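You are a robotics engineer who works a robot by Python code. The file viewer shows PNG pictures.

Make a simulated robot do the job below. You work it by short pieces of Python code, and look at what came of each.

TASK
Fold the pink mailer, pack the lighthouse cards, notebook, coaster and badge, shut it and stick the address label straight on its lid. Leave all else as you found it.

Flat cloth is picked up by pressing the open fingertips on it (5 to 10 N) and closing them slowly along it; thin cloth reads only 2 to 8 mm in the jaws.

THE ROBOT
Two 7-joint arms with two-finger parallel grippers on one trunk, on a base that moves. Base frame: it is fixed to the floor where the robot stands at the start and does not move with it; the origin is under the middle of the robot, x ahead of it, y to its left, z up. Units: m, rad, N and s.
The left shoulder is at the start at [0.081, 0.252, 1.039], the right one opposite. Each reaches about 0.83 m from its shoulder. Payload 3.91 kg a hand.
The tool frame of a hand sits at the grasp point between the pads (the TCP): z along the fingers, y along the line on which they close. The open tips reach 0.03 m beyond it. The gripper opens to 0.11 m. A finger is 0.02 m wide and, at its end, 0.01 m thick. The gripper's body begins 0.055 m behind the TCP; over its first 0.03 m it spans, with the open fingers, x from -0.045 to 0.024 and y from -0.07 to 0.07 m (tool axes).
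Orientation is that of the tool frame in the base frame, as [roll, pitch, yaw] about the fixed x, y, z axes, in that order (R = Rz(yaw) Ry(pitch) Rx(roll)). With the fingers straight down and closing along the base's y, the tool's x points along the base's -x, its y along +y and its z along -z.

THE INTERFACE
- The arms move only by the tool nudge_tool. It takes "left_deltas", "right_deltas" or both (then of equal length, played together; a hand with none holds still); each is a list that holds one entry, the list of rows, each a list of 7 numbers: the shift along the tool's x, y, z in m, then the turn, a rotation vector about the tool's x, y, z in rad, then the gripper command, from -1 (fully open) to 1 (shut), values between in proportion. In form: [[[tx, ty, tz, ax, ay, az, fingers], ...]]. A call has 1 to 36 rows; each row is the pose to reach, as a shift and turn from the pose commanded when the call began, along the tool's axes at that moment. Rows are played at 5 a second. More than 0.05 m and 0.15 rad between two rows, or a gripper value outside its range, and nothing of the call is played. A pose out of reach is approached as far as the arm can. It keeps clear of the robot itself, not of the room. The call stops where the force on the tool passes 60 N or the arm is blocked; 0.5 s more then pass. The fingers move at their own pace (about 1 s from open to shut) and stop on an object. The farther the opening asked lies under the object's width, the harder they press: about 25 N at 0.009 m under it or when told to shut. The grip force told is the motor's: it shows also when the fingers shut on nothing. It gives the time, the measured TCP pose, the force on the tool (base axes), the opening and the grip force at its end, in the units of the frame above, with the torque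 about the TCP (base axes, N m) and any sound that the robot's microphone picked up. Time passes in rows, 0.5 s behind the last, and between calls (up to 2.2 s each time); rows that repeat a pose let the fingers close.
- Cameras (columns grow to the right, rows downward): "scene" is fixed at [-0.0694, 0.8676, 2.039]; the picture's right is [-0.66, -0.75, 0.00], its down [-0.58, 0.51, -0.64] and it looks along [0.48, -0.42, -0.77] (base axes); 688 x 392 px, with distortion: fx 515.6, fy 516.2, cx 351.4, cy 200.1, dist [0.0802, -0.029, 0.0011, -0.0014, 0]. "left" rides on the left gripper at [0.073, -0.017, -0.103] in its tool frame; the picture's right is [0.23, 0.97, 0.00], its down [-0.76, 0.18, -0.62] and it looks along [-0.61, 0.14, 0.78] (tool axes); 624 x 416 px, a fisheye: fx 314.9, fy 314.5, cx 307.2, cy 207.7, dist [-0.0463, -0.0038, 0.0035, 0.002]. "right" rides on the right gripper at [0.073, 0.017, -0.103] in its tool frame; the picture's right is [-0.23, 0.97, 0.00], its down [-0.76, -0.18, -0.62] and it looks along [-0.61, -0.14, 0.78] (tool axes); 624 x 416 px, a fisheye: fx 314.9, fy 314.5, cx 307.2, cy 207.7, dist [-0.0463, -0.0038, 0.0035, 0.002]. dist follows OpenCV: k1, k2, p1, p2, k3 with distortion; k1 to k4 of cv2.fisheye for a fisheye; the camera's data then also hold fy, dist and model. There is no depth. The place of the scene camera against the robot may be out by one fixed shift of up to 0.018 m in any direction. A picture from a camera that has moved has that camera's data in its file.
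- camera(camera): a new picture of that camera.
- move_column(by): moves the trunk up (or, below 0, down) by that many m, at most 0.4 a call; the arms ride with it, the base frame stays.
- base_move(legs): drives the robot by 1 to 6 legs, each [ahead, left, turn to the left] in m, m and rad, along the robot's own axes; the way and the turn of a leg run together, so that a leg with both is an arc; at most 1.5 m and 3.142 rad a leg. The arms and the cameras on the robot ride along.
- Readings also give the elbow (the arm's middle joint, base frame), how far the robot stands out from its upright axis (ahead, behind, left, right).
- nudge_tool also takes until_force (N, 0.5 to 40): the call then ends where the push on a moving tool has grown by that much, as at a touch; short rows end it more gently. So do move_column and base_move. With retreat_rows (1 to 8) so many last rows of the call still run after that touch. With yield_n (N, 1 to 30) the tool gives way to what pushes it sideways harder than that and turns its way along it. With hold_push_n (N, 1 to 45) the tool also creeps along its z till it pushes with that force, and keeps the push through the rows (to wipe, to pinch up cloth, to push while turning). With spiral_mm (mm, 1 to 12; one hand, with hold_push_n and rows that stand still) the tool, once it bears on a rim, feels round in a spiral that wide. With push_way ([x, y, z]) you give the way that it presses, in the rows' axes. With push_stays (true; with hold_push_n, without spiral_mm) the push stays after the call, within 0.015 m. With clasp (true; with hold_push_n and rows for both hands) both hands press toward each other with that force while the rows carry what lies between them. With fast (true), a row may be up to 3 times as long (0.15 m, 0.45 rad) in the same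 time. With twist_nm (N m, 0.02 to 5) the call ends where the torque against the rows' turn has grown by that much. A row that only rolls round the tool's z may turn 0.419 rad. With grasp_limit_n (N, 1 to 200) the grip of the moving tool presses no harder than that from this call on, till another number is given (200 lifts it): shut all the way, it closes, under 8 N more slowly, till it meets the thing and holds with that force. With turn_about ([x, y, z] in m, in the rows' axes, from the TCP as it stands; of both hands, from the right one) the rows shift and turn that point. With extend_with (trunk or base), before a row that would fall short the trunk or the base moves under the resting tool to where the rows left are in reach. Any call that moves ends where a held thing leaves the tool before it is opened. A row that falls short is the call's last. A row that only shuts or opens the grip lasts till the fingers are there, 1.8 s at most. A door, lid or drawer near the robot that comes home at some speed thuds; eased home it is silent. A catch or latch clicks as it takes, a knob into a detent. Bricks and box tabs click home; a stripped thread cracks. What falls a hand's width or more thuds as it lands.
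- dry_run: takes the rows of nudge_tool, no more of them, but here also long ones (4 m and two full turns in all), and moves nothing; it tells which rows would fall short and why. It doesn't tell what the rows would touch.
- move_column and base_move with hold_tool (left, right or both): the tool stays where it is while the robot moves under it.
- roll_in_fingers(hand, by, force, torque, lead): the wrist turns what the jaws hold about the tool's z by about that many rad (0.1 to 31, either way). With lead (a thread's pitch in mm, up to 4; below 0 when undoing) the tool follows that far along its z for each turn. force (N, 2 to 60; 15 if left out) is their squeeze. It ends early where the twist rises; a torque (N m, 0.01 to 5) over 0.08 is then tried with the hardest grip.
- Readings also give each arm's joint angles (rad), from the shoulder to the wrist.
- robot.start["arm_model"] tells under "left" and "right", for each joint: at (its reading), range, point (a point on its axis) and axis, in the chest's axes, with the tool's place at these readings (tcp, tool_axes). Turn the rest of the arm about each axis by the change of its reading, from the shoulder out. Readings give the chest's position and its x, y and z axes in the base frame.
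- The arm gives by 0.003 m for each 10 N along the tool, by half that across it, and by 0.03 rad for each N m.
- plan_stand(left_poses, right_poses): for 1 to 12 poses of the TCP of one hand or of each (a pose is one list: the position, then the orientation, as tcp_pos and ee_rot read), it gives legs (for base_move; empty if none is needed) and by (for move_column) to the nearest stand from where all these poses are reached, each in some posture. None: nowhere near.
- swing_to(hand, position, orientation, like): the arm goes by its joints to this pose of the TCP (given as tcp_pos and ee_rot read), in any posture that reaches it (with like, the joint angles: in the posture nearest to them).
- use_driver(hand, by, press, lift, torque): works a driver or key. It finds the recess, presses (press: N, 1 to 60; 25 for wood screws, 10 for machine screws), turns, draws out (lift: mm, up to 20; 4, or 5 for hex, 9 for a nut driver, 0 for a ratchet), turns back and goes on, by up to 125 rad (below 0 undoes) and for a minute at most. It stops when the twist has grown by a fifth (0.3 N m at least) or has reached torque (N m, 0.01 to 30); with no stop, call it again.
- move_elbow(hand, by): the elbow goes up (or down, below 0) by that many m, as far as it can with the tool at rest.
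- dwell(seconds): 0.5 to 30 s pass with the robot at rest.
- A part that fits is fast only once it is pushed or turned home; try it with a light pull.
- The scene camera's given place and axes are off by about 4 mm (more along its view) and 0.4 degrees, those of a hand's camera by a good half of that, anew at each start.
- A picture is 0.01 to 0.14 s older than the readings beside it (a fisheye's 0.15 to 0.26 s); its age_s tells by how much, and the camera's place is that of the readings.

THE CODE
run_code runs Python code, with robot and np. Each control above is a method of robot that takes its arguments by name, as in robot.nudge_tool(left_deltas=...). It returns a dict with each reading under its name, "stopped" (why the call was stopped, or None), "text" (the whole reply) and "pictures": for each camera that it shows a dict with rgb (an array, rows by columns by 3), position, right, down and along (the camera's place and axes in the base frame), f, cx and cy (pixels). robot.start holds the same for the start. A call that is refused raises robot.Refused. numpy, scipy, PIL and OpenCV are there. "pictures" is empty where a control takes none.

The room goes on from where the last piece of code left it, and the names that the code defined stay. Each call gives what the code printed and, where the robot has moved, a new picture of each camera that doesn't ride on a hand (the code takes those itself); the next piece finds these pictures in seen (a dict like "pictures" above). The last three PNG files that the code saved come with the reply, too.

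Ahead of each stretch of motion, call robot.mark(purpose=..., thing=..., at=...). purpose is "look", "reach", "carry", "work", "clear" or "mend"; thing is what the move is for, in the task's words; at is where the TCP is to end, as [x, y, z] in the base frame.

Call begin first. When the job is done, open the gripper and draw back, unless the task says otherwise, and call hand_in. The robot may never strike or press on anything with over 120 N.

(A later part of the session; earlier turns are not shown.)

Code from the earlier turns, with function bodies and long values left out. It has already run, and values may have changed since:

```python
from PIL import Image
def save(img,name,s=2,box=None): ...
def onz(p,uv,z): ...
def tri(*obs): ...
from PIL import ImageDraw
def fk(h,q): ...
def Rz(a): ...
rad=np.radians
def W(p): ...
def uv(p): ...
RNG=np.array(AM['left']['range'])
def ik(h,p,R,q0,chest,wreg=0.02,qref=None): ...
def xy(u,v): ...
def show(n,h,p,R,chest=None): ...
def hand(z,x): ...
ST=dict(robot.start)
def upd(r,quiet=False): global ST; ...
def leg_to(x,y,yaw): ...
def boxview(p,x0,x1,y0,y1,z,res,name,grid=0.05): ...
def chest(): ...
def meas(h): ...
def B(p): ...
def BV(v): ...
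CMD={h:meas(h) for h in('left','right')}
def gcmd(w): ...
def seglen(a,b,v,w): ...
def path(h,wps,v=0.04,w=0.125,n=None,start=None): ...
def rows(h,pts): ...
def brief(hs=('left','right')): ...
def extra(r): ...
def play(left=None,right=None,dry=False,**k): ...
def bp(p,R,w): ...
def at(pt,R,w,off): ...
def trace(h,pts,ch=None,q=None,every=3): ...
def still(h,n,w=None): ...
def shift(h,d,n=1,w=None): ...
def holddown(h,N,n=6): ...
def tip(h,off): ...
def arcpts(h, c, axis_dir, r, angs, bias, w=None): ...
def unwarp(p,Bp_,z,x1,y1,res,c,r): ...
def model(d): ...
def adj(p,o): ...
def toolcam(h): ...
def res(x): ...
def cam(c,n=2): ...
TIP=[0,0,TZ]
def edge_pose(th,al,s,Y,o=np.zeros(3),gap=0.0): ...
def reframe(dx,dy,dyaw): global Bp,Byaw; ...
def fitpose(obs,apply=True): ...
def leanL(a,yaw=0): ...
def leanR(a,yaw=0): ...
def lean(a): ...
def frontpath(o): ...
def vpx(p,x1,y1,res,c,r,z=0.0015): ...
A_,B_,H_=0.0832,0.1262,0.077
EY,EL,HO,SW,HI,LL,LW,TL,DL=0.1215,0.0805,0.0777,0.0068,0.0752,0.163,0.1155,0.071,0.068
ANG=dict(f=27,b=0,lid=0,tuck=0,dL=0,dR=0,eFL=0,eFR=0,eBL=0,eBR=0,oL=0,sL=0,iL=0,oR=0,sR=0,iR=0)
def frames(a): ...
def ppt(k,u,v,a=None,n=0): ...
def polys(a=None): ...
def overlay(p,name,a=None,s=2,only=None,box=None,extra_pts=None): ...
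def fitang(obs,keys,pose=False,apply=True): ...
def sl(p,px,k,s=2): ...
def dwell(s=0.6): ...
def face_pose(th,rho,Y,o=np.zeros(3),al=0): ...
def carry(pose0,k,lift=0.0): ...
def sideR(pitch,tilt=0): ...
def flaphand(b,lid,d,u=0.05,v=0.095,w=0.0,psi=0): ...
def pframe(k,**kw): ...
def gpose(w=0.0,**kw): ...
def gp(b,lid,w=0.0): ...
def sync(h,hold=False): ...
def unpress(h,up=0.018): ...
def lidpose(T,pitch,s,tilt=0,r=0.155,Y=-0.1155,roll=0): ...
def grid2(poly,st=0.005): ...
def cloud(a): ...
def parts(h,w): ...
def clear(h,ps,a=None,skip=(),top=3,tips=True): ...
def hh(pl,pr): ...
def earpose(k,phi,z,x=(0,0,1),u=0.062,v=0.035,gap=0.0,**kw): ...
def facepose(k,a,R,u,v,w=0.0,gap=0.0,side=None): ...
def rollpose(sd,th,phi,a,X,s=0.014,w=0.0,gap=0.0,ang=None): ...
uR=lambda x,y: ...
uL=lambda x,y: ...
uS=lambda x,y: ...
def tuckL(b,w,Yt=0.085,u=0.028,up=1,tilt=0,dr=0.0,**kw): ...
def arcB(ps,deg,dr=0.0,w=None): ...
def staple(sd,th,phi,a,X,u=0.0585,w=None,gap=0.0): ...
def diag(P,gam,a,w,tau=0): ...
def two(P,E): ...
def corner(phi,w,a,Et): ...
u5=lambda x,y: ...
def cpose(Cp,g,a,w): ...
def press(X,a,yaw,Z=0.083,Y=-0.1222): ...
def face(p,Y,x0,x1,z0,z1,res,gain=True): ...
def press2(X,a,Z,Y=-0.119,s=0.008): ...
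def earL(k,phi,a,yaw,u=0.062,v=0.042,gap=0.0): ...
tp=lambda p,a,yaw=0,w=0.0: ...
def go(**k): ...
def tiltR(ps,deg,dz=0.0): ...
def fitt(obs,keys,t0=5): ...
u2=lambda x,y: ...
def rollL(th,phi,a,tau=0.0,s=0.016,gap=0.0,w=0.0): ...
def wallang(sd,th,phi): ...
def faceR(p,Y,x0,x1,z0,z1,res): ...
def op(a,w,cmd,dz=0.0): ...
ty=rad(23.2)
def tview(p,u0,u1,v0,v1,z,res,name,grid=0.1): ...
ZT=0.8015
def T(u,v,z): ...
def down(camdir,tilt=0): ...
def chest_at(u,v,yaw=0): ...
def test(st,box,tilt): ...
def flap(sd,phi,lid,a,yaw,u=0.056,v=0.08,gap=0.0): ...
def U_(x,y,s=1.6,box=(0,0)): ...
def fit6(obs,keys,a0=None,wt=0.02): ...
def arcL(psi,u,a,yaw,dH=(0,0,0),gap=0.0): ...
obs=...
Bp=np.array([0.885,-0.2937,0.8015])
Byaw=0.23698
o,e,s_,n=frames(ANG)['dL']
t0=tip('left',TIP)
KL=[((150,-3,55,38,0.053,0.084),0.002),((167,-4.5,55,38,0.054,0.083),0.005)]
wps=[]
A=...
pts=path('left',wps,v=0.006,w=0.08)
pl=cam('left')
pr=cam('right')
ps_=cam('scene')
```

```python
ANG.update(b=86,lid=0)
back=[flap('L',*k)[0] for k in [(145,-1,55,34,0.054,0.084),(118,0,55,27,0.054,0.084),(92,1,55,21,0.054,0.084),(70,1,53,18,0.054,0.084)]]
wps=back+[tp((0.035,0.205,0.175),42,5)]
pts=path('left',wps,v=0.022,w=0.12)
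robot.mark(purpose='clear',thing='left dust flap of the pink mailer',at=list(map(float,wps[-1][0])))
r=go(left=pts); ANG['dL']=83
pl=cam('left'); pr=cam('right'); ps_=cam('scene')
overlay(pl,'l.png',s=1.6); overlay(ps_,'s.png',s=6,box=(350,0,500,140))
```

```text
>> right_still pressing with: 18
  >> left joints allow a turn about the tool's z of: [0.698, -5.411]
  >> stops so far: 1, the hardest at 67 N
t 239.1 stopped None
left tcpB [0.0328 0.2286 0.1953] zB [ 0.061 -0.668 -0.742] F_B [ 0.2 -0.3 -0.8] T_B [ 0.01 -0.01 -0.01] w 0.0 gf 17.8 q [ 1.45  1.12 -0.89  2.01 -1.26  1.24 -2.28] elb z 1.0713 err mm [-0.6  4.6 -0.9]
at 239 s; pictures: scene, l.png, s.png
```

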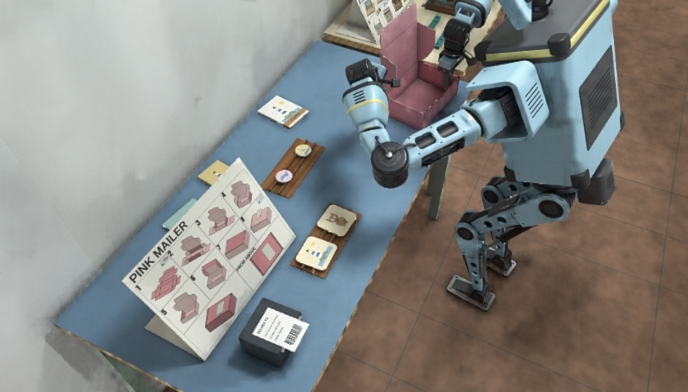

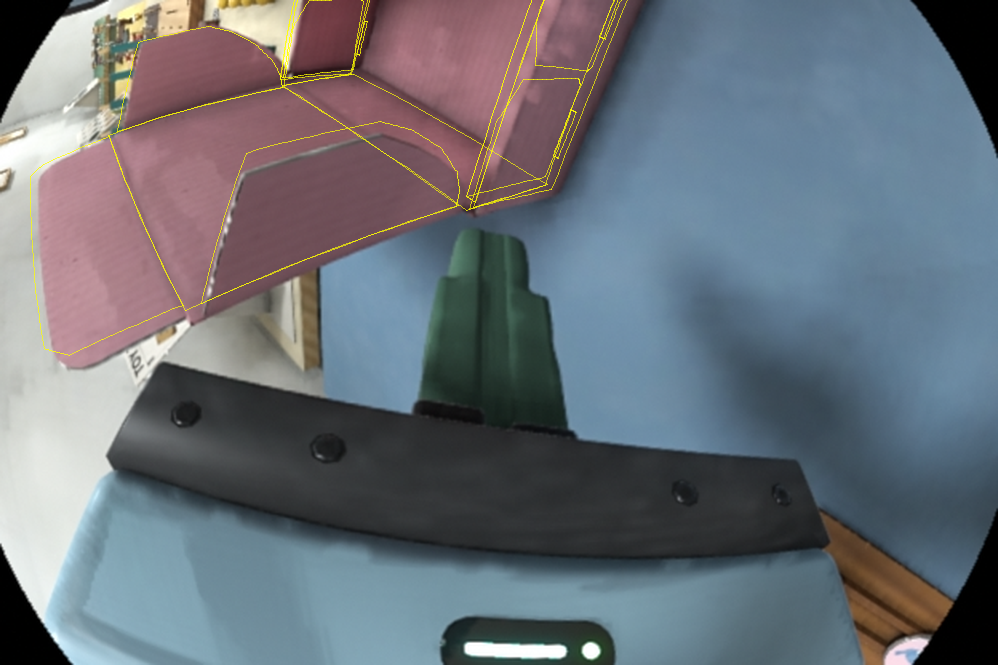

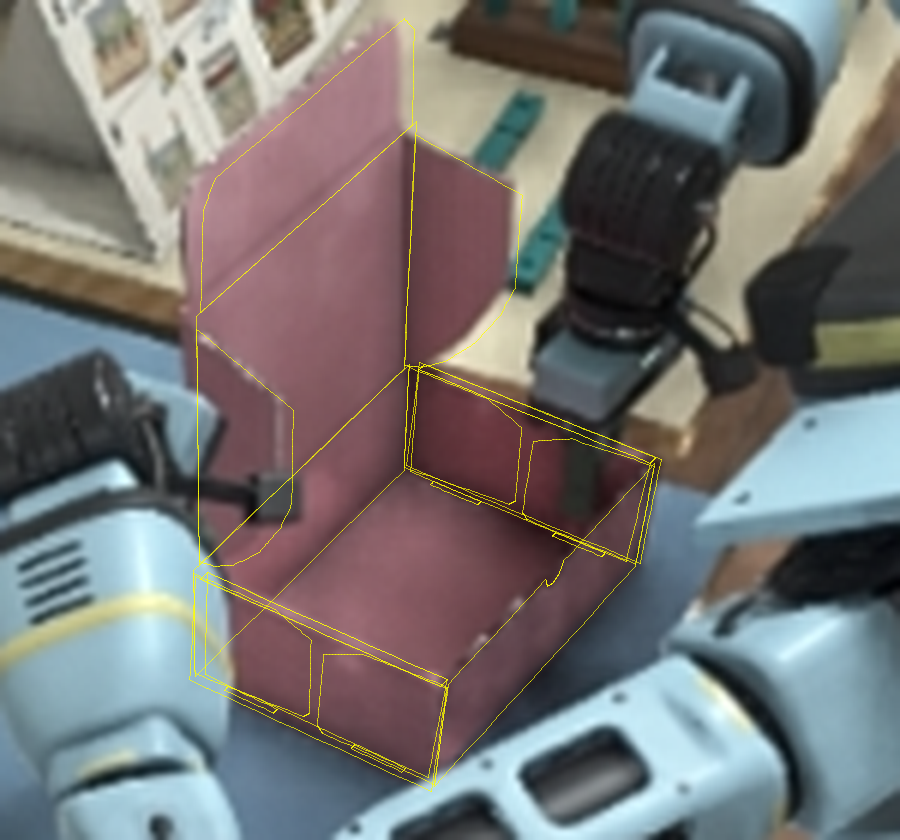

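```python
sync('left')
def avg(c,n=6):
    ps=[cam(c) for i in range(n)]; p=dict(ps[0]); p['rgb']=np.mean([np.asarray(q['rgb'],float) for q in ps],0); return p
S=avg('scene',4)
tview(S,0.05,0.68,-0.5,0.3,ZT+0.012,0.0007,'t.png',grid=0.05)
save(S['rgb'],'a.png',8,(245,80,345,205))
print(ST['robot x, y, heading'],[ (k,ST[k]) for k in ST if 'stand' in k or 'out' in k])
```

```text
[0.4698, -0.3846, 0.234] [('stands out', [0.5, 0.289, 0.619, 0.488]), ("left joints allow a turn about the tool's z of", [0.698, -5.411]), ("right joints allow a turn about the tool's z of", [4.712, -1.396])]
at 239 s; pictures: t.png, a.png
```

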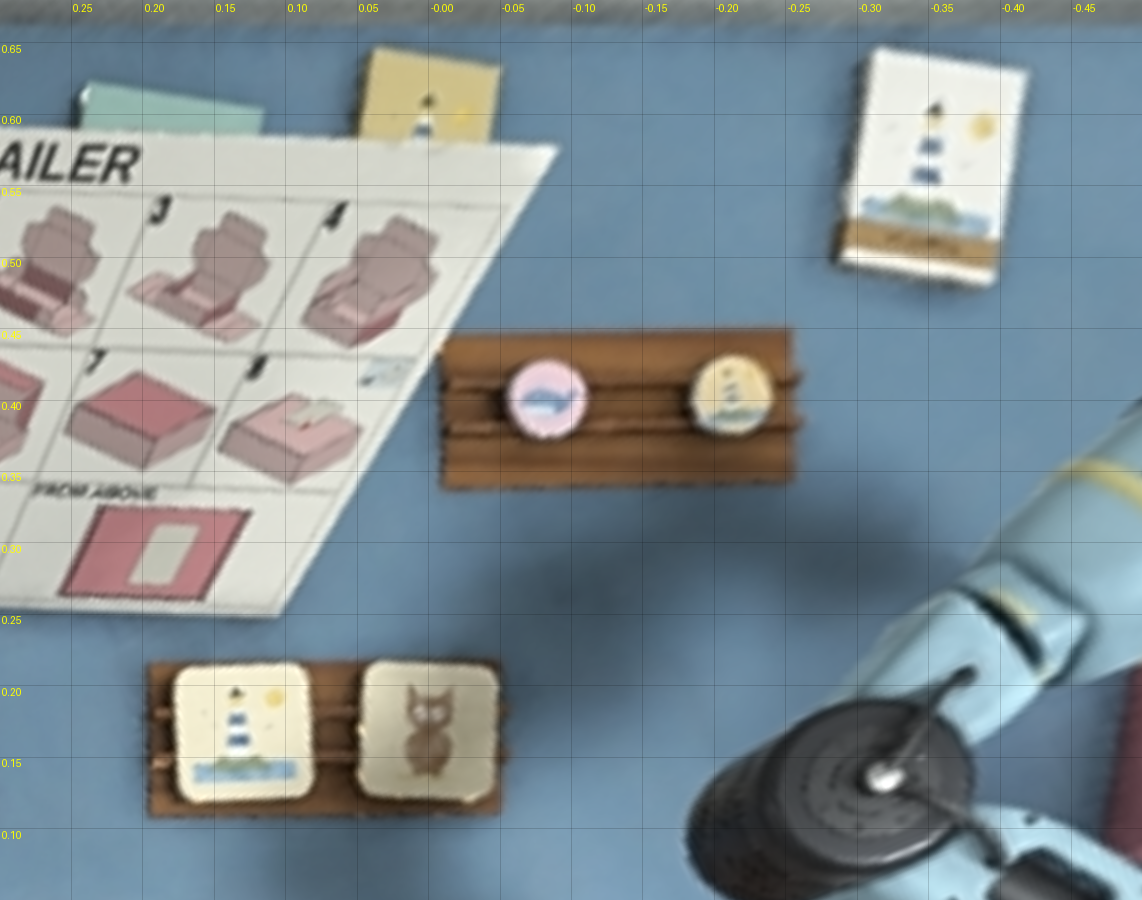

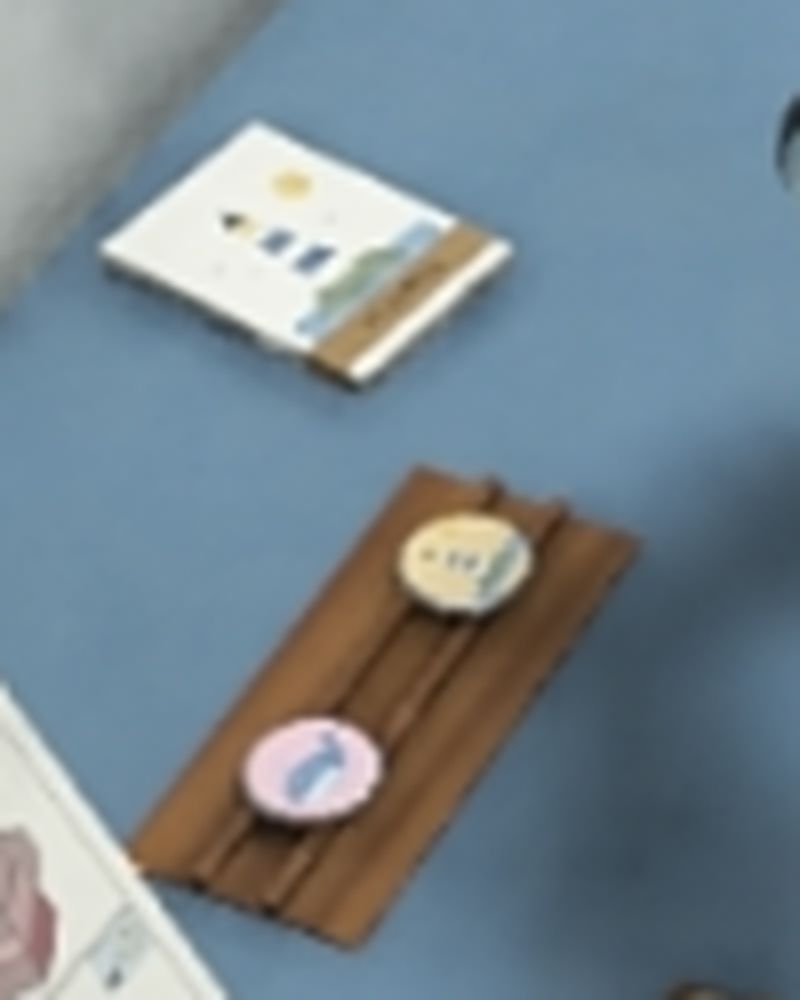

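```python
print(RNG)
stand=(-0.125,-0.42,-15); ch=chest_at(*stand)
print('chest now',chest()[0],'model',chest_at(-0.275,-0.539,-9.8)[0])
q0=np.array(ST['left_joint angles'])
def chk(name,p,R,q,ch=ch):
    q,e,el=ik('left',p,R,q,ch); print(name,q.round(2),'err %.4f'%e,'elbow uvz',uv(el).round(2),round(el[2]-ZT,2)); return q
def seq(name,P,q,ch=ch):
    pts=path('left',P[1:],start=P[0])
    for p in pts: q,e,el=ik('left',p[0],p[1],q,ch)
    return chk(name,P[-1][0],P[-1][1],q,ch)
byaw=np.degrees(Byaw-ty); print(byaw)
for tl in (0,-8):
    q=chk('cards view',T(0.52,-0.355,0.15),down(172,tl),q0)
    q=chk('cards',T(0.567,-0.362,0.031),down(172,tl),q)
    q=seq('front',[(T(0.567,-0.362,0.031),down(172,tl),0),(T(0.25,-0.36,0.15),down(215,tl),0),(W([-0.05,0.1,0.15]),down(250,tl),0)],q)
    q=seq('over',[(W([-0.05,0.1,0.15]),down(250,tl),0),(W([0,0,0.13]),down(270+byaw,tl),0)],q)
    q=chk('in',W([0,0,0.033]),down(270+byaw,tl),q)
qb=q
for cd,tl in((-9,12),(171,-8)):
    q=seq('notebook %d'%cd,[(W([0,0,0.13]),down(270+byaw,0),0),(T(0.25,-0.3,0.15),down(-50 if cd<0 else 215,tl),0),(T(0.575,0,0.031),down(cd,tl),0)],qb)
q=seq('coaster',[(W([0,0,0.13]),down(270+byaw,0),0),(T(0.17,0.125,0.04),down(-90,0),0)],qb)
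q=seq('badge',[(W([0,0,0.13]),down(270+byaw,0),0),(T(0.405,-0.22,0.04),down(-90,0),0)],qb)
```

```text
[[-1.1519  2.9671]
 [-0.4014  2.5656]
 [-2.5656  2.5656]
 [ 0.0349  2.5133]
 [-2.8623  2.8623]
 [-2.0071  2.0071]
 [-3.002   3.002 ]]
chest now [ 0.5127 -0.3743  1.1524] model [ 0.5112 -0.3758  1.1539]
-9.622046170989753
cards view [ 1.82  0.56 -1.24  1.31 -1.8   1.74 -2.32] err 0.0000 elbow uvz [ 0.32 -0.12] 0.29
cards [ 1.71  0.38 -1.3   0.88 -1.89  1.5  -2.55] err 0.0000 elbow uvz [ 0.32 -0.18] 0.25
front [ 1.65  0.03 -1.34  2.23 -1.75  1.96  0.46] err 0.0000 elbow uvz [ 0.3  -0.29] 0.23
over [ 1.67 -0.16 -1.38  1.78 -1.88  1.87  0.38] err 0.0000 elbow uvz [ 0.27 -0.35] 0.24
in [ 1.54 -0.12 -1.54  1.71 -2.04  1.71  0.32] err 0.0000 elbow uvz [ 0.26 -0.34] 0.19
cards view [ 1.8   0.62 -1.23  1.45 -1.89  1.67 -2.25] err 0.0000 elbow uvz [ 0.32 -0.1 ] 0.29
cards [ 1.67  0.47 -1.29  1.08 -1.99  1.42 -2.43] err 0.0000 elbow uvz [ 0.32 -0.15] 0.24
front [ 1.75 -0.02 -1.42  2.15 -1.65  1.97  0.5 ] err 0.0000 elbow uvz [ 0.3  -0.31] 0.26
over [ 1.76 -0.22 -1.45  1.68 -1.76  1.9   0.39] err 0.0000 elbow uvz [ 0.27 -0.37] 0.26
in [ 1.63 -0.19 -1.62  1.61 -1.91  1.74  0.33] err 0.0002 elbow uvz [ 0.26 -0.36] 0.22
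notebook -9 [ 1.39  1.04 -0.89  1.03 -1.89  1.3   0.01] err 0.0002 elbow uvz [0.23 0.03] 0.25
notebook 171 [ 1.94  1.11 -1.86  1.1  -1.51  1.08 -2.97] err 0.0271 elbow uvz [0.24 0.04] 0.32
coaster [-0.28  2.41 -1.12  2.07 -1.9  -0.42 -0.58] err 0.0002 elbow uvz [ 0.22 -0.  ] 0.51
badge [ 1.59  1.08 -1.37  1.9  -1.82  1.46 -0.5 ] err 0.0000 elbow uvz [0.23 0.03] 0.27
at 239 s; pictures: none, as the robot has not moved
```

```python
tview(S,-0.05,0.75,-1.35,-0.2,ZT,0.001,'t.png',grid=0.1)
for px in [(376.7,43),(352,22),(338,30),(430,8),(440,5),(466,35)]: print(px,uv(onz(S,px,ZT)[0]).round(3))
save(S['rgb'],'a.png',6,(320,0,500,110))
```

```text
(376.7, 43) [ 0.438 -0.896]
(352, 22) [ 0.597 -0.991]
(338, 30) [ 0.624 -0.91 ]
(430, 8) [ 0.334 -1.24 ]
(440, 5) [ 0.302 -1.282]
(466, 35) [ 0.125 -1.109]
at 239 s; pictures: t.png, a.png
```

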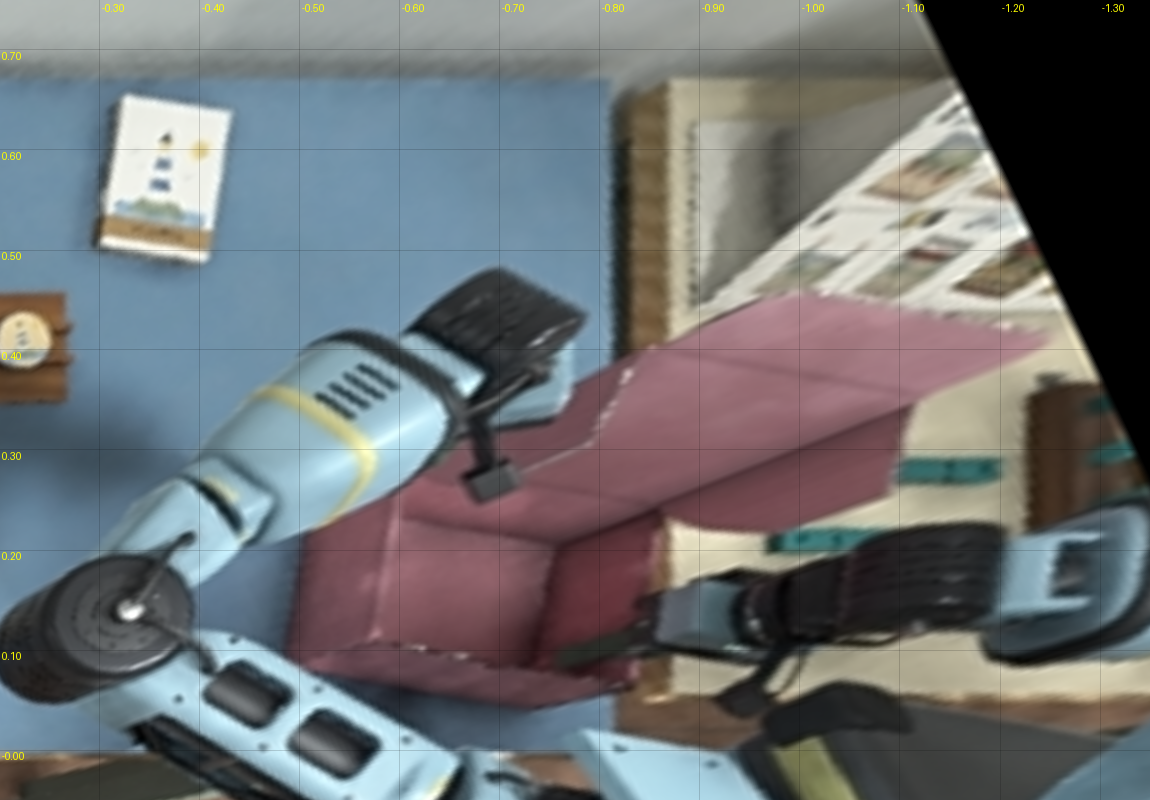

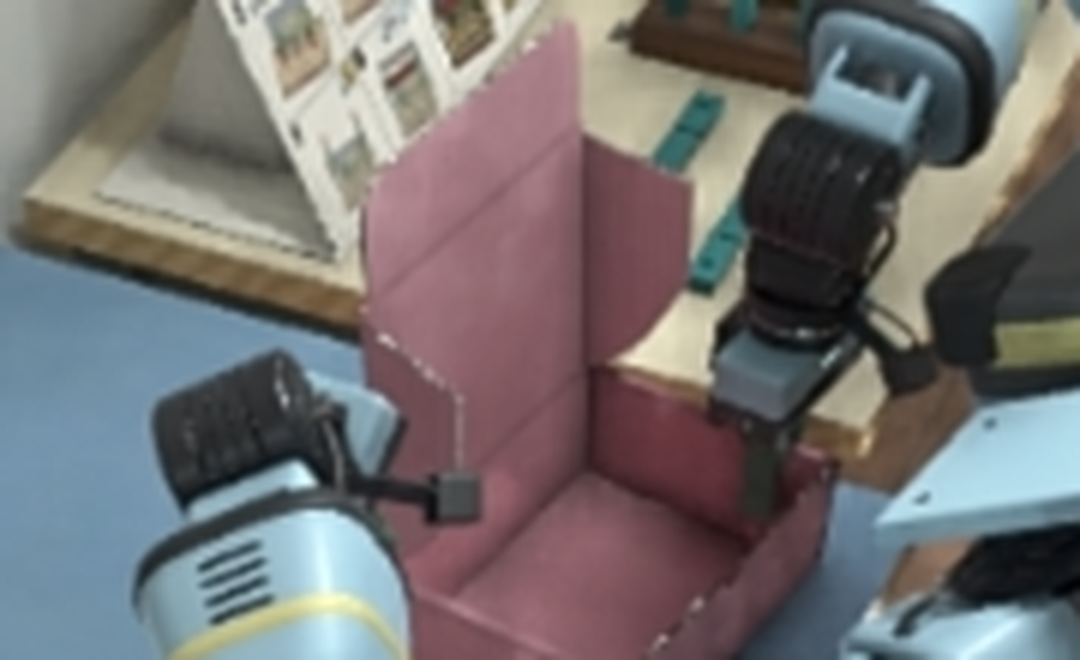

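```python
def armpts(h,q,ch):
    x,Rq,pts,axs=fk(h,q); cp,cr=ch; return cp+pts@cr.T
def armclear(h,q,ch,a=None,rad_=0.06):
    P=armpts(h,q,ch); el,wr=B(P[3]),B(P[5]); out=[]
    for k,Q in cloud(a or ANG).items():
        t=np.clip((Q-el)@(wr-el)/((wr-el)@(wr-el)),0,1); out.append((np.linalg.norm(Q-el-t[:,None]*(wr-el),axis=1).min()-rad_,k))
    d,k=min(out); return 'forearm/%s %.0f'%(k,d*1000)
Bp0,Byaw0=Bp.copy(),Byaw
x0,y0,h0=ST['robot x, y, heading']; rel_=Rz(-h0)@(Bp0-[x0,y0,0]); print('box in robot frame',rel_,np.degrees(Byaw0-h0))
qlow=q0.copy(); qhigh=np.array([2.2,0.6,-1.95,2.1,-1.6,1.25,-1.6])
for stand in ((-0.125,-0.42,-15),(-0.125,-0.42,-10)):
  ch=chest_at(*stand); hd=ty+rad(stand[2])
  for ah,lf in ((0.425,-0.008),(0.47,-0.04)):
    Bp=np.r_[xy(*stand[:2]),0]+Rz(hd)@[ah,lf,ZT]; Byaw=hd
    print('stand',stand,'box uv',uv(Bp).round(3),'lid edge',uv(W(ppt('tuck',0.06,0.11))).round(3),'flap',uv(W(ppt('dL',0.068,0.13))).round(3))
    for nm,qq in(('low',qlow),('high',qhigh)):
        q=chk(nm+' cards',T(0.567,-0.362,0.031),down(172,0),qq,ch); print('    ',armclear('left',q,ch),clear('left',(T(0.567,-0.362,0.031),down(172,0),0.11),top=4))
        q=seq(nm+' over',[(T(0.567,-0.362,0.031),down(172,0),0),(W([-0.03,0.26,0.15]),down(215,0),0),(W([-0.05,0.05,0.15]),down(250,0),0),(W([0,0,0.12]),down(270+stand[2],0),0)],q,ch); print('    ',armclear('left',q,ch))
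        q=chk(nm+' in',W([0,0,0.033]),down(270+stand[2],0),q,ch); print('    ',armclear('left',q,ch),clear('left',(W([0,0,0.033]),down(270+stand[2],0),0.11),top=4))
Bp,Byaw=Bp0.copy(),Byaw0
```

```text
box in robot frame [ 0.425  -0.0078  0.8015] 0.17074142294898434
stand (-0.125, -0.42, -15) box uv [ 0.283 -0.538] lid edge [ 0.413 -0.458] flap [ 0.345 -0.426]
low cards [ 1.71  0.38 -1.29  0.88 -1.9   1.5  -2.55] err 0.0002 elbow uvz [ 0.32 -0.18] 0.25
     forearm/lid 106 tip+/table 3 tip-/table 3 fin+/table 22 fin-/table 22
low over [ 1.68  0.2  -1.3   1.79 -1.87  1.83 -0.07] err 0.0000 elbow uvz [ 0.31 -0.24] 0.24
     forearm/dL 22
low in [ 1.56  0.22 -1.4   1.72 -2.01  1.69 -0.12] err 0.0001 elbow uvz [ 0.3  -0.23] 0.2
     forearm/dL -4 tip+/table 5 tip-/table 5 fin+/f 11 fin-/b 13
high cards [ 1.96  0.38 -1.92  0.88 -1.38  1.25 -2.53] err 0.0000 elbow uvz [ 0.33 -0.18] 0.31
     forearm/lid 107 tip+/table 3 tip-/table 3 fin+/table 22 fin-/table 22
high over [ 2.23  0.19 -1.9   1.79 -1.42  1.25 -0.02] err 0.0000 elbow uvz [ 0.32 -0.25] 0.4
     forearm/tuck 45
high in [ 2.09  0.14 -2.02  1.72 -1.57  1.13  0.  ] err 0.0001 elbow uvz [ 0.33 -0.26] 0.35
     forearm/dL 13 tip+/table 5 tip-/table 5 fin+/f 11 fin-/b 13
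stand (-0.125, -0.42, -15) box uv [ 0.319 -0.58 ] lid edge [ 0.448 -0.501] flap [ 0.38  -0.469]
low cards [ 1.71  0.38 -1.29  0.88 -1.9   1.5  -2.55] err 0.0002 elbow uvz [ 0.32 -0.18] 0.25
     forearm/dL 119 tip+/table 3 tip-/table 3 fin+/table 22 fin-/table 22
low over [ 1.7   0.08 -1.28  1.53 -1.91  1.81 -0.2 ] err 0.0000 elbow uvz [ 0.31 -0.28] 0.25
     forearm/dL 36
low in [ 1.59  0.09 -1.38  1.47 -2.02  1.66 -0.25] err 0.0001 elbow uvz [ 0.29 -0.27] 0.21
     forearm/dL 10 tip+/table 5 tip-/table 5 fin+/f 11 fin-/b 13
high cards [ 1.96  0.38 -1.92  0.88 -1.38  1.25 -2.53] err 0.0000 elbow uvz [ 0.33 -0.18] 0.31
     forearm/lid 120 tip+/table 3 tip-/table 3 fin+/table 22 fin-/table 22
high over [ 2.21  0.07 -1.91  1.53 -1.36  1.26 -0.17] err 0.0000 elbow uvz [ 0.32 -0.28] 0.4
     forearm/tuck 45
high in [ 2.07  0.03 -2.01  1.47 -1.47  1.14 -0.16] err 0.0001 elbow uvz [ 0.32 -0.3 ] 0.35
     forearm/dL 21 tip+/table 5 tip-/table 5 fin+/f 11 fin-/b 13
stand (-0.125, -0.42, -10) box uv [ 0.292 -0.502] lid edge [ 0.414 -0.411] flap [ 0.344 -0.385]
low cards [ 1.75  0.18 -1.32  0.64 -1.89  1.47 -2.66] err 0.0002 elbow uvz [ 0.3  -0.21] 0.26
     forearm/lid 56 tip+/table 3 tip-/table 3 fin+/table 22 fin-/table 22
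low over [ 1.68  0.2  -1.3   1.79 -1.86  1.83 -0.06] err 0.0000 elbow uvz [ 0.3 -0.2] 0.24
     forearm/dL 23
low in [ 1.56  0.22 -1.41  1.72 -2.01  1.68 -0.12] err 0.0001 elbow uvz [ 0.28 -0.19] 0.2
     forearm/dL -4 tip+/table 5 tip-/table 5 fin+/f 11 fin-/b 13
high cards [ 1.92  0.18 -1.88  0.64 -1.36  1.29 -2.65] err 0.0000 elbow uvz [ 0.31 -0.21] 0.3
     forearm/lid 57 tip+/table 3 tip-/table 3 fin+/table 22 fin-/table 22
high over [ 2.24  0.19 -1.9   1.79 -1.42  1.25 -0.02] err 0.0000 elbow uvz [ 0.31 -0.21] 0.4
     forearm/tuck 45
high in [ 2.09  0.14 -2.02  1.72 -1.56  1.13  0.  ] err 0.0001 elbow uvz [ 0.31 -0.22] 0.35
     forearm/dL 13 tip+/table 5 tip-/table 5 fin+/f 11 fin-/b 13
stand (-0.125, -0.42, -10) box uv [ 0.331 -0.541] lid edge [ 0.453 -0.451] flap [ 0.382 -0.424]
low cards [ 1.75  0.18 -1.32  0.64 -1.89  1.47 -2.66] err 0.0002 elbow uvz [ 0.3  -0.21] 0.26
     forearm/lid 71 tip+/table 3 tip-/table 3 fin+/table 22 fin-/table 22
low over [ 1.71  0.08 -1.29  1.53 -1.9   1.8  -0.2 ] err 0.0000 elbow uvz [ 0.29 -0.24] 0.25
     forearm/dL 37
low in [ 1.59  0.09 -1.38  1.47 -2.02  1.66 -0.25] err 0.0001 elbow uvz [ 0.28 -0.24] 0.21
     forearm/dL 10 tip+/table 5 tip-/table 5 fin+/f 11 fin-/b 13
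high cards [ 1.92  0.18 -1.88  0.64 -1.36  1.29 -2.65] err 0.0000 elbow uvz [ 0.31 -0.21] 0.3
     forearm/lid 71 tip+/table 3 tip-/table 3 fin+/table 22 fin-/table 22
high over [ 2.21  0.07 -1.91  1.53 -1.36  1.26 -0.17] err 0.0000 elbow uvz [ 0.3  -0.25] 0.4
     forearm/tuck 45
high in [ 2.07  0.03 -2.01  1.47 -1.47  1.14 -0.16] err 0.0001 elbow uvz [ 0.3  -0.26] 0.35
     forearm/dL 21 tip+/table 5 tip-/table 5 fin+/f 11 fin-/b 13
at 239 s; pictures: none, as the robot has not moved
```

```python
stand=(-0.145,-0.42,-15); ch=chest_at(*stand); hd=ty+rad(stand[2]); s_xy=xy(*stand[:2])
def pre(p,R):  # pose before the walk that becomes (p,R) after it
    Q=Rz(h0-hd); return np.r_[x0,y0,0]+Q@(p-np.r_[s_xy,0]),Q@R
def post(p,R):
    Q=Rz(hd-h0); return np.r_[s_xy,0]+Q@(p-np.r_[x0,y0,0]),Q@R
pr0,Rr0=meas('right'); dyaw=-20
Q=Rz(rad(dyaw)); sh=Rz(Byaw0)@[0.012,0.0,0]
Bpre=pr0+Q@(Bp0-pr0)+sh
Bp=post(Bpre,np.eye(3))[0]; Byaw=Byaw0+rad(dyaw)+hd-h0; byaw=np.degrees(Byaw-ty)
print('box uv',uv(Bp).round(3),byaw,'corners',[uv(W([i*A_,j*B_,0])).round(2) for i in(-1,1) for j in(-1,1)],'lid edge',uv(W(ppt('tuck',0.06,0.11))).round(3),'flap',uv(W(ppt('dL',0.068,0.13))).round(3))
print('shoulders in box frame',B(armpts('left',q0,ch)[1]).round(3),B(armpts('right',q0,ch)[1]).round(3))
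q=chk('cards',T(0.567,-0.362,0.031),down(172,0),q0,ch); print('    ',armclear('left',q,ch),clear('left',(T(0.567,-0.362,0.031),down(172,0),0.11),top=6))
q=seq('over',[(T(0.567,-0.362,0.031),down(172,0),0),(W([-0.03,0.26,0.15]),down(205,0),0),(W([-0.05,0.05,0.15]),down(225,0),0),(W([0,0,0.12]),down(270+byaw,0),0)],q,ch); print('    ',armclear('left',q,ch))
q=chk('in',W([0,0,0.033]),down(270+byaw,0),q,ch); print('    ',armclear('left',q,ch),clear('left',(W([0,0,0.033]),down(270+byaw,0),0.11),top=4))
q2=seq('notebook',[(W([0,0,0.13]),down(270+byaw,0),0),(T(0.25,-0.3,0.15),down(-70,6),0),(T(0.575,0,0.031),down(-9,12),0)],q,ch)
Bp,Byaw=Bp0.copy(),Byaw0
Lv=pre(T(0.54,-0.358,0.15),down(172,0)); print('L before walk (box)',B(Lv[0]))
ptsL=path('left',[(Lv[0],Lv[1],0.11)],v=0.035)
up=unpress('right',0.012); ptsR=up+path('right',[(pr0+[0,0,0.024]+sh*0.3,Rz(rad(dyaw*0.3))@Rr0,0.0),(pr0+[0,0,0.026]+sh,Q@Rr0,0.0)],n=6,start=up[-1])
print(len(ptsL),len(ptsR))
for i,p in enumerate(ptsL): print(i,B(p[0]).round(3),clear('left',p,top=2))
trace('left',ptsL); trace('right',ptsR); play(left=ptsL,right=ptsR,dry=True); print(leg_to(*s_xy,hd))
```

```text
box uv [ 0.308 -0.572] -34.829258577051014 corners [array([ 0.17, -0.63]), array([ 0.31, -0.42]), array([ 0.3 , -0.72]), array([ 0.45, -0.52])] lid edge [ 0.456 -0.541] flap [ 0.404 -0.487]
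shoulders in box frame [-0.486  0.123  0.344] [-0.317 -0.352  0.344]
cards [ 1.74  0.3  -1.29  0.68 -1.89  1.48 -2.66] err 0.0001 elbow uvz [ 0.3  -0.21] 0.26
     forearm/dL 131 tip+/table 3 tip-/table 3 fin+/table 22 fin-/table 22 body/table 86 cam/dL 118
over [ 1.7   0.11 -1.27  1.54 -1.91  1.81 -0.57] err 0.0000 elbow uvz [ 0.29 -0.27] 0.25
     forearm/tuck 45
in [ 1.58  0.11 -1.37  1.47 -2.02  1.67 -0.62] err 0.0001 elbow uvz [ 0.28 -0.26] 0.21
     forearm/lid 39 tip+/table 5 tip-/table 5 fin+/f 11 fin-/b 13
notebook [ 1.41  0.94 -0.8   0.88 -1.98  1.33 -0.08] err 0.0000 elbow uvz [0.23 0.  ] 0.24
L before walk (box) [0.2214 0.2444 0.15  ]
6 8
0 [0.064 0.231 0.188] tip-/dL 78 fin-/dL 83
1 [0.096 0.234 0.18 ] tip-/dL 78 tip-/lid 79
2 [0.127 0.236 0.173] body/lid 73 body/dL 74
3 [0.159 0.239 0.165] body/lid 76 body/dL 76
4 [0.19  0.242 0.158] cam/lid 91 cam/dL 91
5 [0.221 0.244 0.15 ] cam/lid 84 cam/dL 85
   0 [ 1.54  1.01 -0.94  1.9  -1.37  1.36 -2.25] err 0.0000 elbowB [-0.18  0.53  0.27]
   3 [ 1.76  0.71 -1.13  1.47 -1.64  1.63 -2.31] err 0.0000 elbowB [-0.1   0.45  0.28]
   5 [ 1.88  0.47 -1.26  1.06 -1.81  1.71 -2.46] err 0.0001 elbowB [-0.05  0.38  0.3 ]
   0 [ 2.12  0.59 -1.99  2.15 -1.71  1.23 -1.58] err 0.0000 elbowB [-0.07 -0.41  0.36]
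   3 [ 2.16  0.61 -1.96  2.16 -1.65  1.26 -1.49] err 0.0000 elbowB [-0.08 -0.41  0.37]
   6 [ 2.16  0.6  -1.95  2.14 -1.64  1.27 -1.33] err 0.0000 elbowB [-0.08 -0.41  0.37]
   7 [ 2.16  0.6  -1.95  2.13 -1.64  1.27 -1.28] err 0.0000 elbowB [-0.08 -0.41  0.37]
8 rows: every row is in reach
[0.1012566607976502, 0.1437016253590057, -0.09088300133646496]
at 239 s; pictures: scene
```

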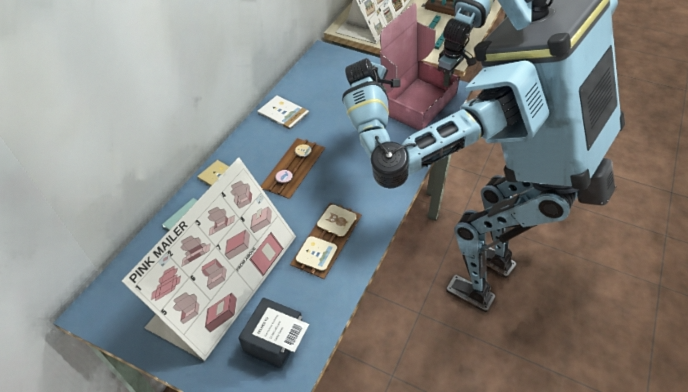

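```python
ptsL=path('left',[(Lv[0],Lv[1],0.11)],n=8)
robot.mark(purpose='carry',thing='pink mailer, to the free middle of the table for packing',at=list(map(float,ptsR[-1][0])))
r=go(left=ptsL,right=ptsR); sync('right')
Bp=Bpre+[0,0,0.0235]; Byaw=Byaw0+rad(dyaw)
pr=cam('right'); ps_=cam('scene'); pl=cam('left')
overlay(pr,'r.png',s=1.6); overlay(ps_,'s.png',s=5,box=(320,0,500,150)); save(pl['rgb'],'l.png',1.6)
```

```text
>> left joints allow a turn about the tool's z of: [0.524, -5.585]
  >> right joints allow a turn about the tool's z of: [4.189, -1.571]
  >> stops so far: 1, the hardest at 67 N
t 241.8 stopped None
left tcpB [0.2212 0.2412 0.1493] zB [-0.004 -0.004 -1.   ] F_B [-0.1 -0.6  0.1] T_B [0.   0.01 0.  ] w 0.1099 gf 0.1 q [ 1.87  0.46 -1.27  1.06 -1.8   1.7  -2.46] elb z 1.1089 err mm [-0.2 -3.2 -0.7]
right tcpB [-0.0331 -0.1253  0.0853] zB [-0.005 -0.012 -1.   ] F_B [ 0.   1.  -2.1] T_B [-0.07  0.11  0.01] w 0.0087 gf 25.0 q [ 2.15  0.61 -1.94  2.14 -1.64  1.28 -1.28] elb z 1.1729 err mm [-3.7 -1.5  2.7]
at 242 s; pictures: scene, r.png, s.png, l.png
```

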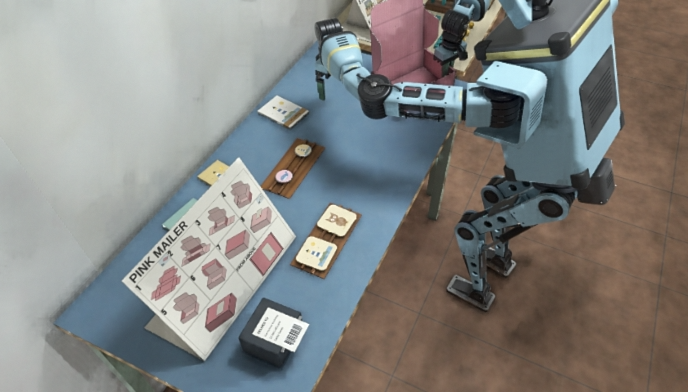

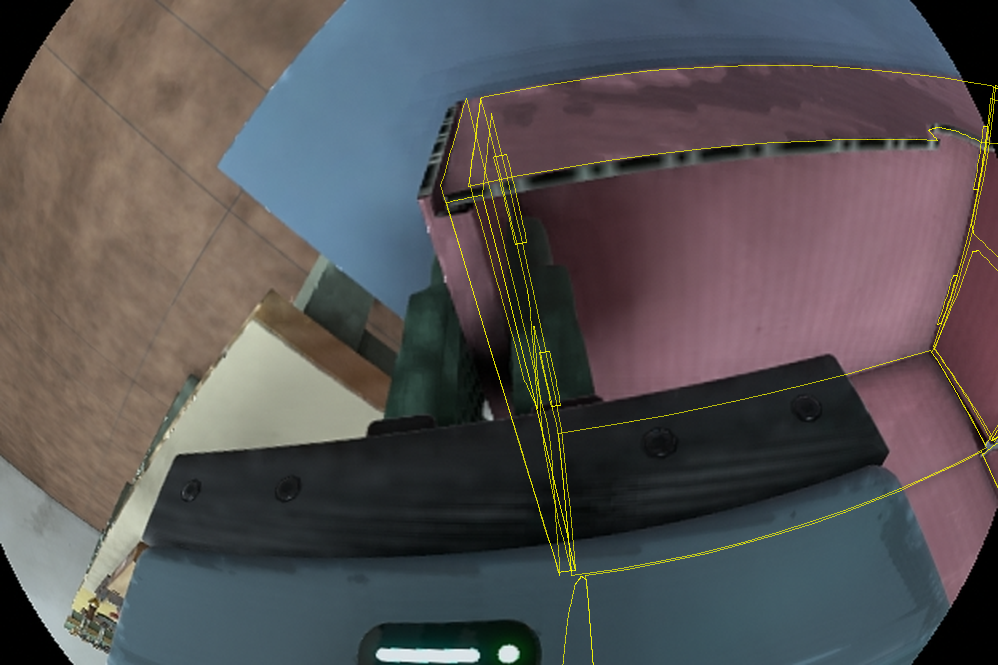

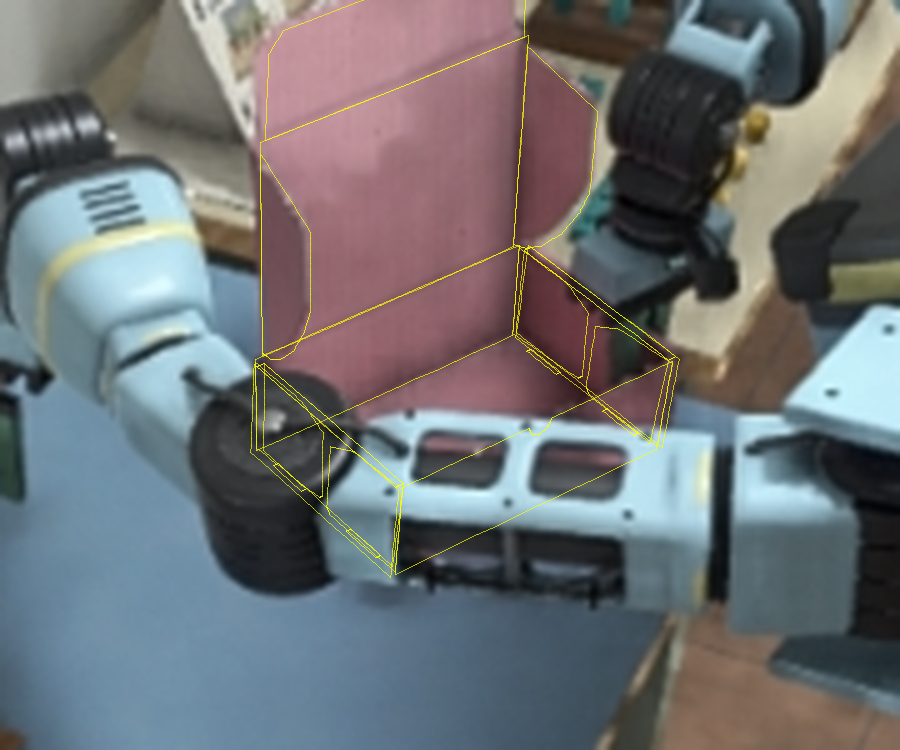

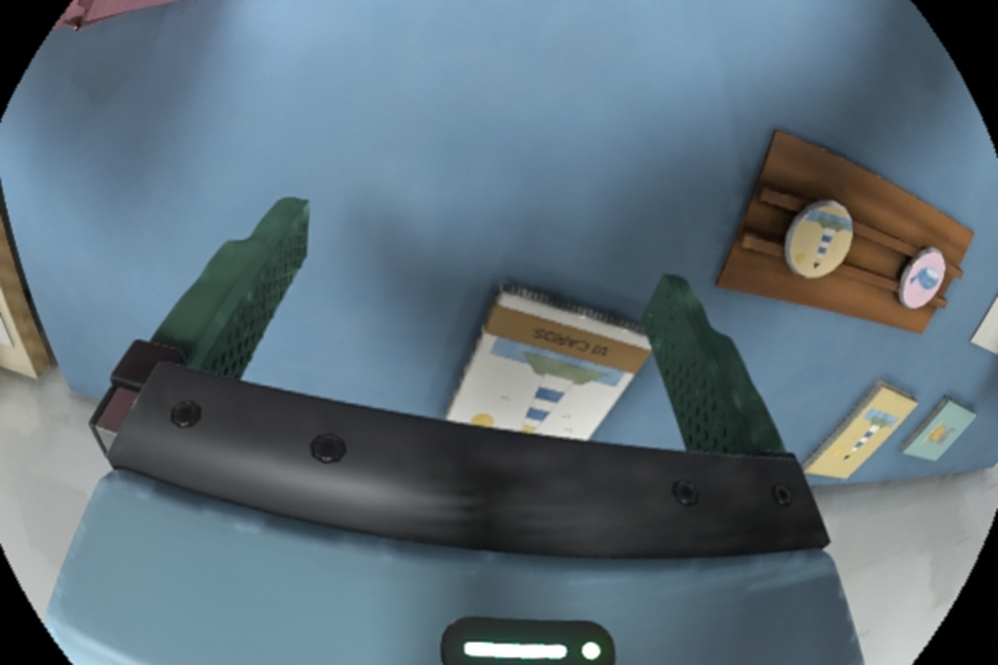

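```python
plA=pl
x0,y0,h0=ST['robot x, y, heading']
prb=meas('right'); Bb,Byb=Bp.copy(),Byaw
robot.mark(purpose='carry',thing='pink mailer, to the free middle of the table for packing',at=list(map(float,post(prb[0],prb[1])[0])))
r=upd(robot.base_move(legs=[leg_to(*s_xy,hd)]),True); extra(r); print(r['stopped'],ST['robot x, y, heading'],uv(np.array(ST['robot x, y, heading'])),np.degrees(ST['robot x, y, heading'][2]-ty))
for h in('left','right'):
    p,R=meas(h); CMD[h]=(p,R)
pra=meas('right'); Q=pra[1]@prb[1].T; dy=np.arctan2(Q[1,0],Q[0,0]); Bp=pra[0]+Rz(dy)@(Bb-prb[0]); Byaw=Byb+dy
brief(); print('box',uv(Bp),Bp[2]-ZT,np.degrees(Byaw-ty),'L',uv(meas('left')[0]),meas('left')[0][2]-ZT)
pr=cam('right'); ps_=cam('scene'); pl=cam('left')
overlay(pr,'r.png',s=1.6); save(pl['rgb'],'l.png',1.6)
```

```text
>> stops so far: 1, the hardest at 67 N
None [0.5411, -0.227, 0.143] [-0.1471 -0.4218] -15.006703529629227
left tcpB [0.0673 0.303  0.127 ] zB [-0.003 -0.005 -1.   ] F_B [ 0.6 -0.3  0.2] T_B [0.03 0.03 0.01] w 0.1099 gf 0.0 q [ 1.87  0.46 -1.27  1.06 -1.8   1.7  -2.46] elb z 1.105 err mm [0. 0. 0.]
right tcpB [-0.0444 -0.1265  0.0618] zB [ 0.003 -0.014 -1.   ] F_B [ 0.4 -0.1 -1.6] T_B [-0.17  0.07 -0.01] w 0.0087 gf 25.7 q [ 2.15  0.61 -1.94  2.14 -1.64  1.28 -1.28] elb z 1.1711 err mm [0. 0. 0.]
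box [ 0.3095 -0.5702] 0.023499999999999965 -34.663973865435985 L [ 0.5372 -0.3593] 0.15049999999999997
at 244 s; pictures: scene, r.png, l.png
```

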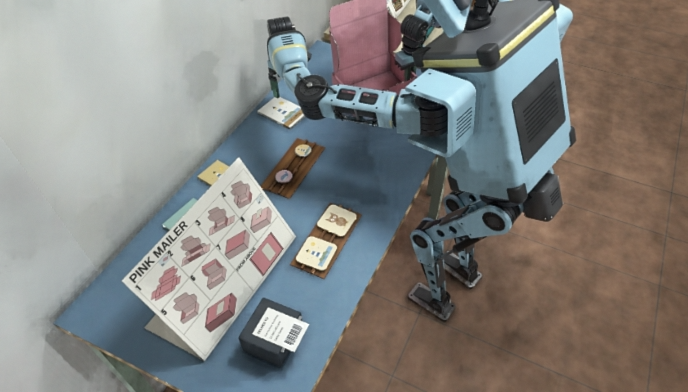

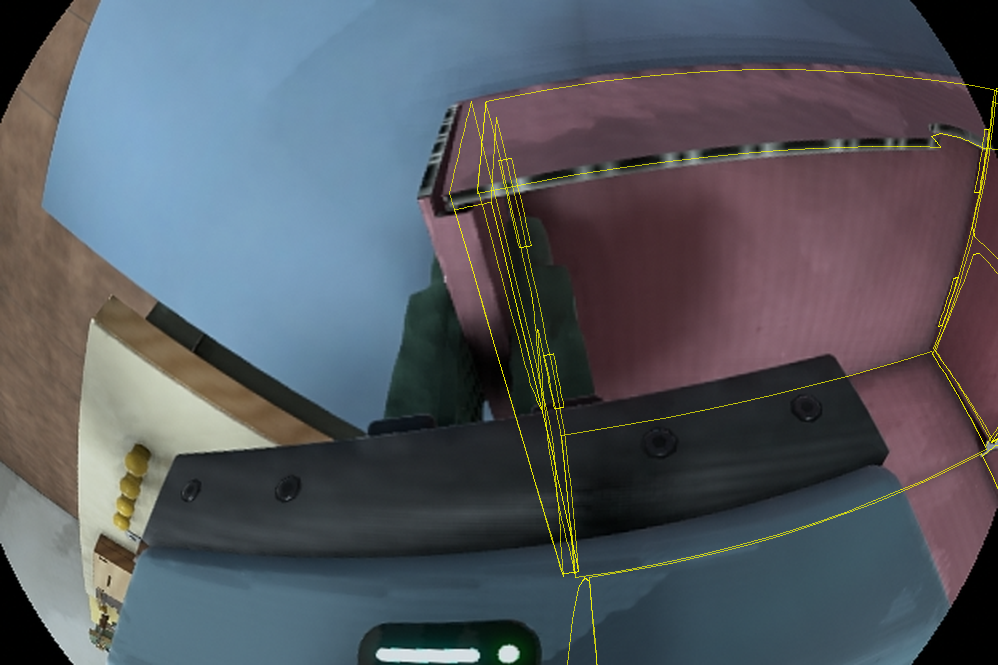

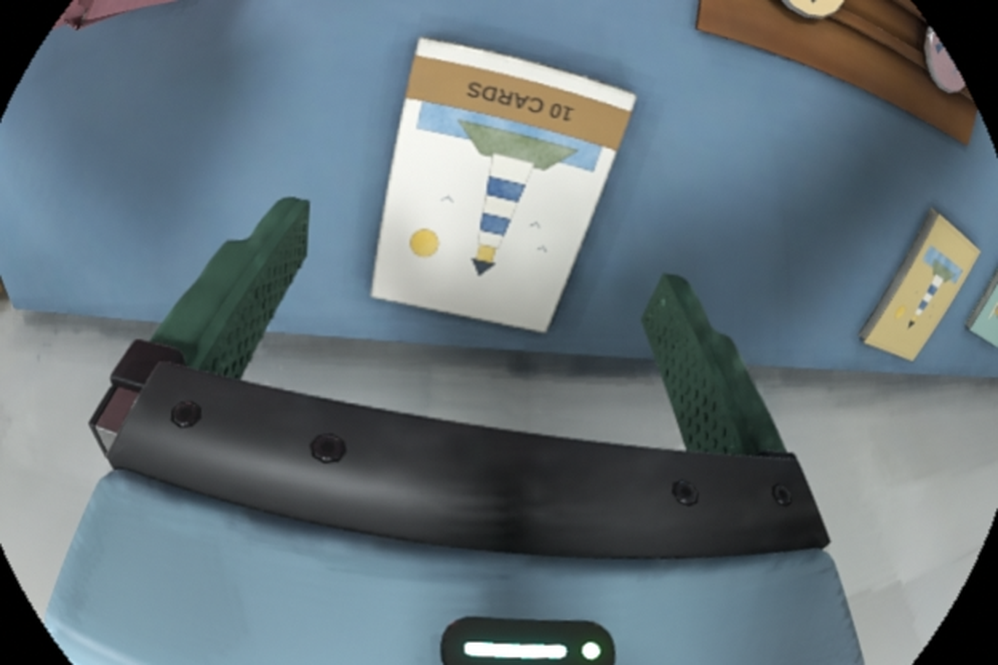

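```python
plB=avg('left',3)
def mosaic(items,name,r=16,s=10):
    ims=[]
    for p,(x,y) in items:
        x0,y0=int(round(x))-r,int(round(y))-r
        im=Image.fromarray(np.asarray(p['rgb']).astype(np.uint8)).crop((x0,y0,x0+2*r,y0+2*r)).resize((2*r*s,2*r*s),Image.BICUBIC); d=ImageDraw.Draw(im)
        cx,cy=(x-x0+.5)*s-.5,(y-y0+.5)*s-.5; d.line([cx-6,cy,cx+6,cy],fill=(255,0,0)); d.line([cx,cy-6,cx,cy+6],fill=(255,0,0)); ims.append(im)
    n=len(ims); cols=min(n,4); rows_=(n+cols-1)//cols; M=Image.new('RGB',(cols*2*r*s,rows_*2*r*s))
    for i,im in enumerate(ims): M.paste(im,((i%cols)*2*r*s,(i//cols)*2*r*s))
    M.save(name)
cB=[U_(420,38),U_(635,95),U_(545,331),U_(371,295)]
mosaic([(plB,c) for c in cB]+[(plA,U_(501,291)),(plA,U_(494,304)),(plB,U_(414,55)),(plA,U_(650,350))],'m.png')
for z in (0.006,0.009,0.012,0.015):
    P=onz(plB,cB,ZT+z); print(z,[round(float(np.linalg.norm(P[i]-P[(i+1)%4])),4) for i in range(4)],uv(P.mean(0)).round(4))
print(tri((plA,U_(494,304)),(plB,U_(414,55))),ZT)
```

```text
0.006 [0.1087, 0.1538, 0.1093, 0.1535] [ 0.5671 -0.3578]
0.009 [0.1074, 0.152, 0.108, 0.1517] [ 0.5658 -0.3579]
0.012 [0.1061, 0.1501, 0.1066, 0.1498] [ 0.5646 -0.358 ]
0.015 [0.1048, 0.1482, 0.1053, 0.1479] [ 0.5633 -0.3581]
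(array([1.1191, 0.0437, 0.8149]), [0.0003, 0.0003]) 0.8015
at 244 s; pictures: m.png
```

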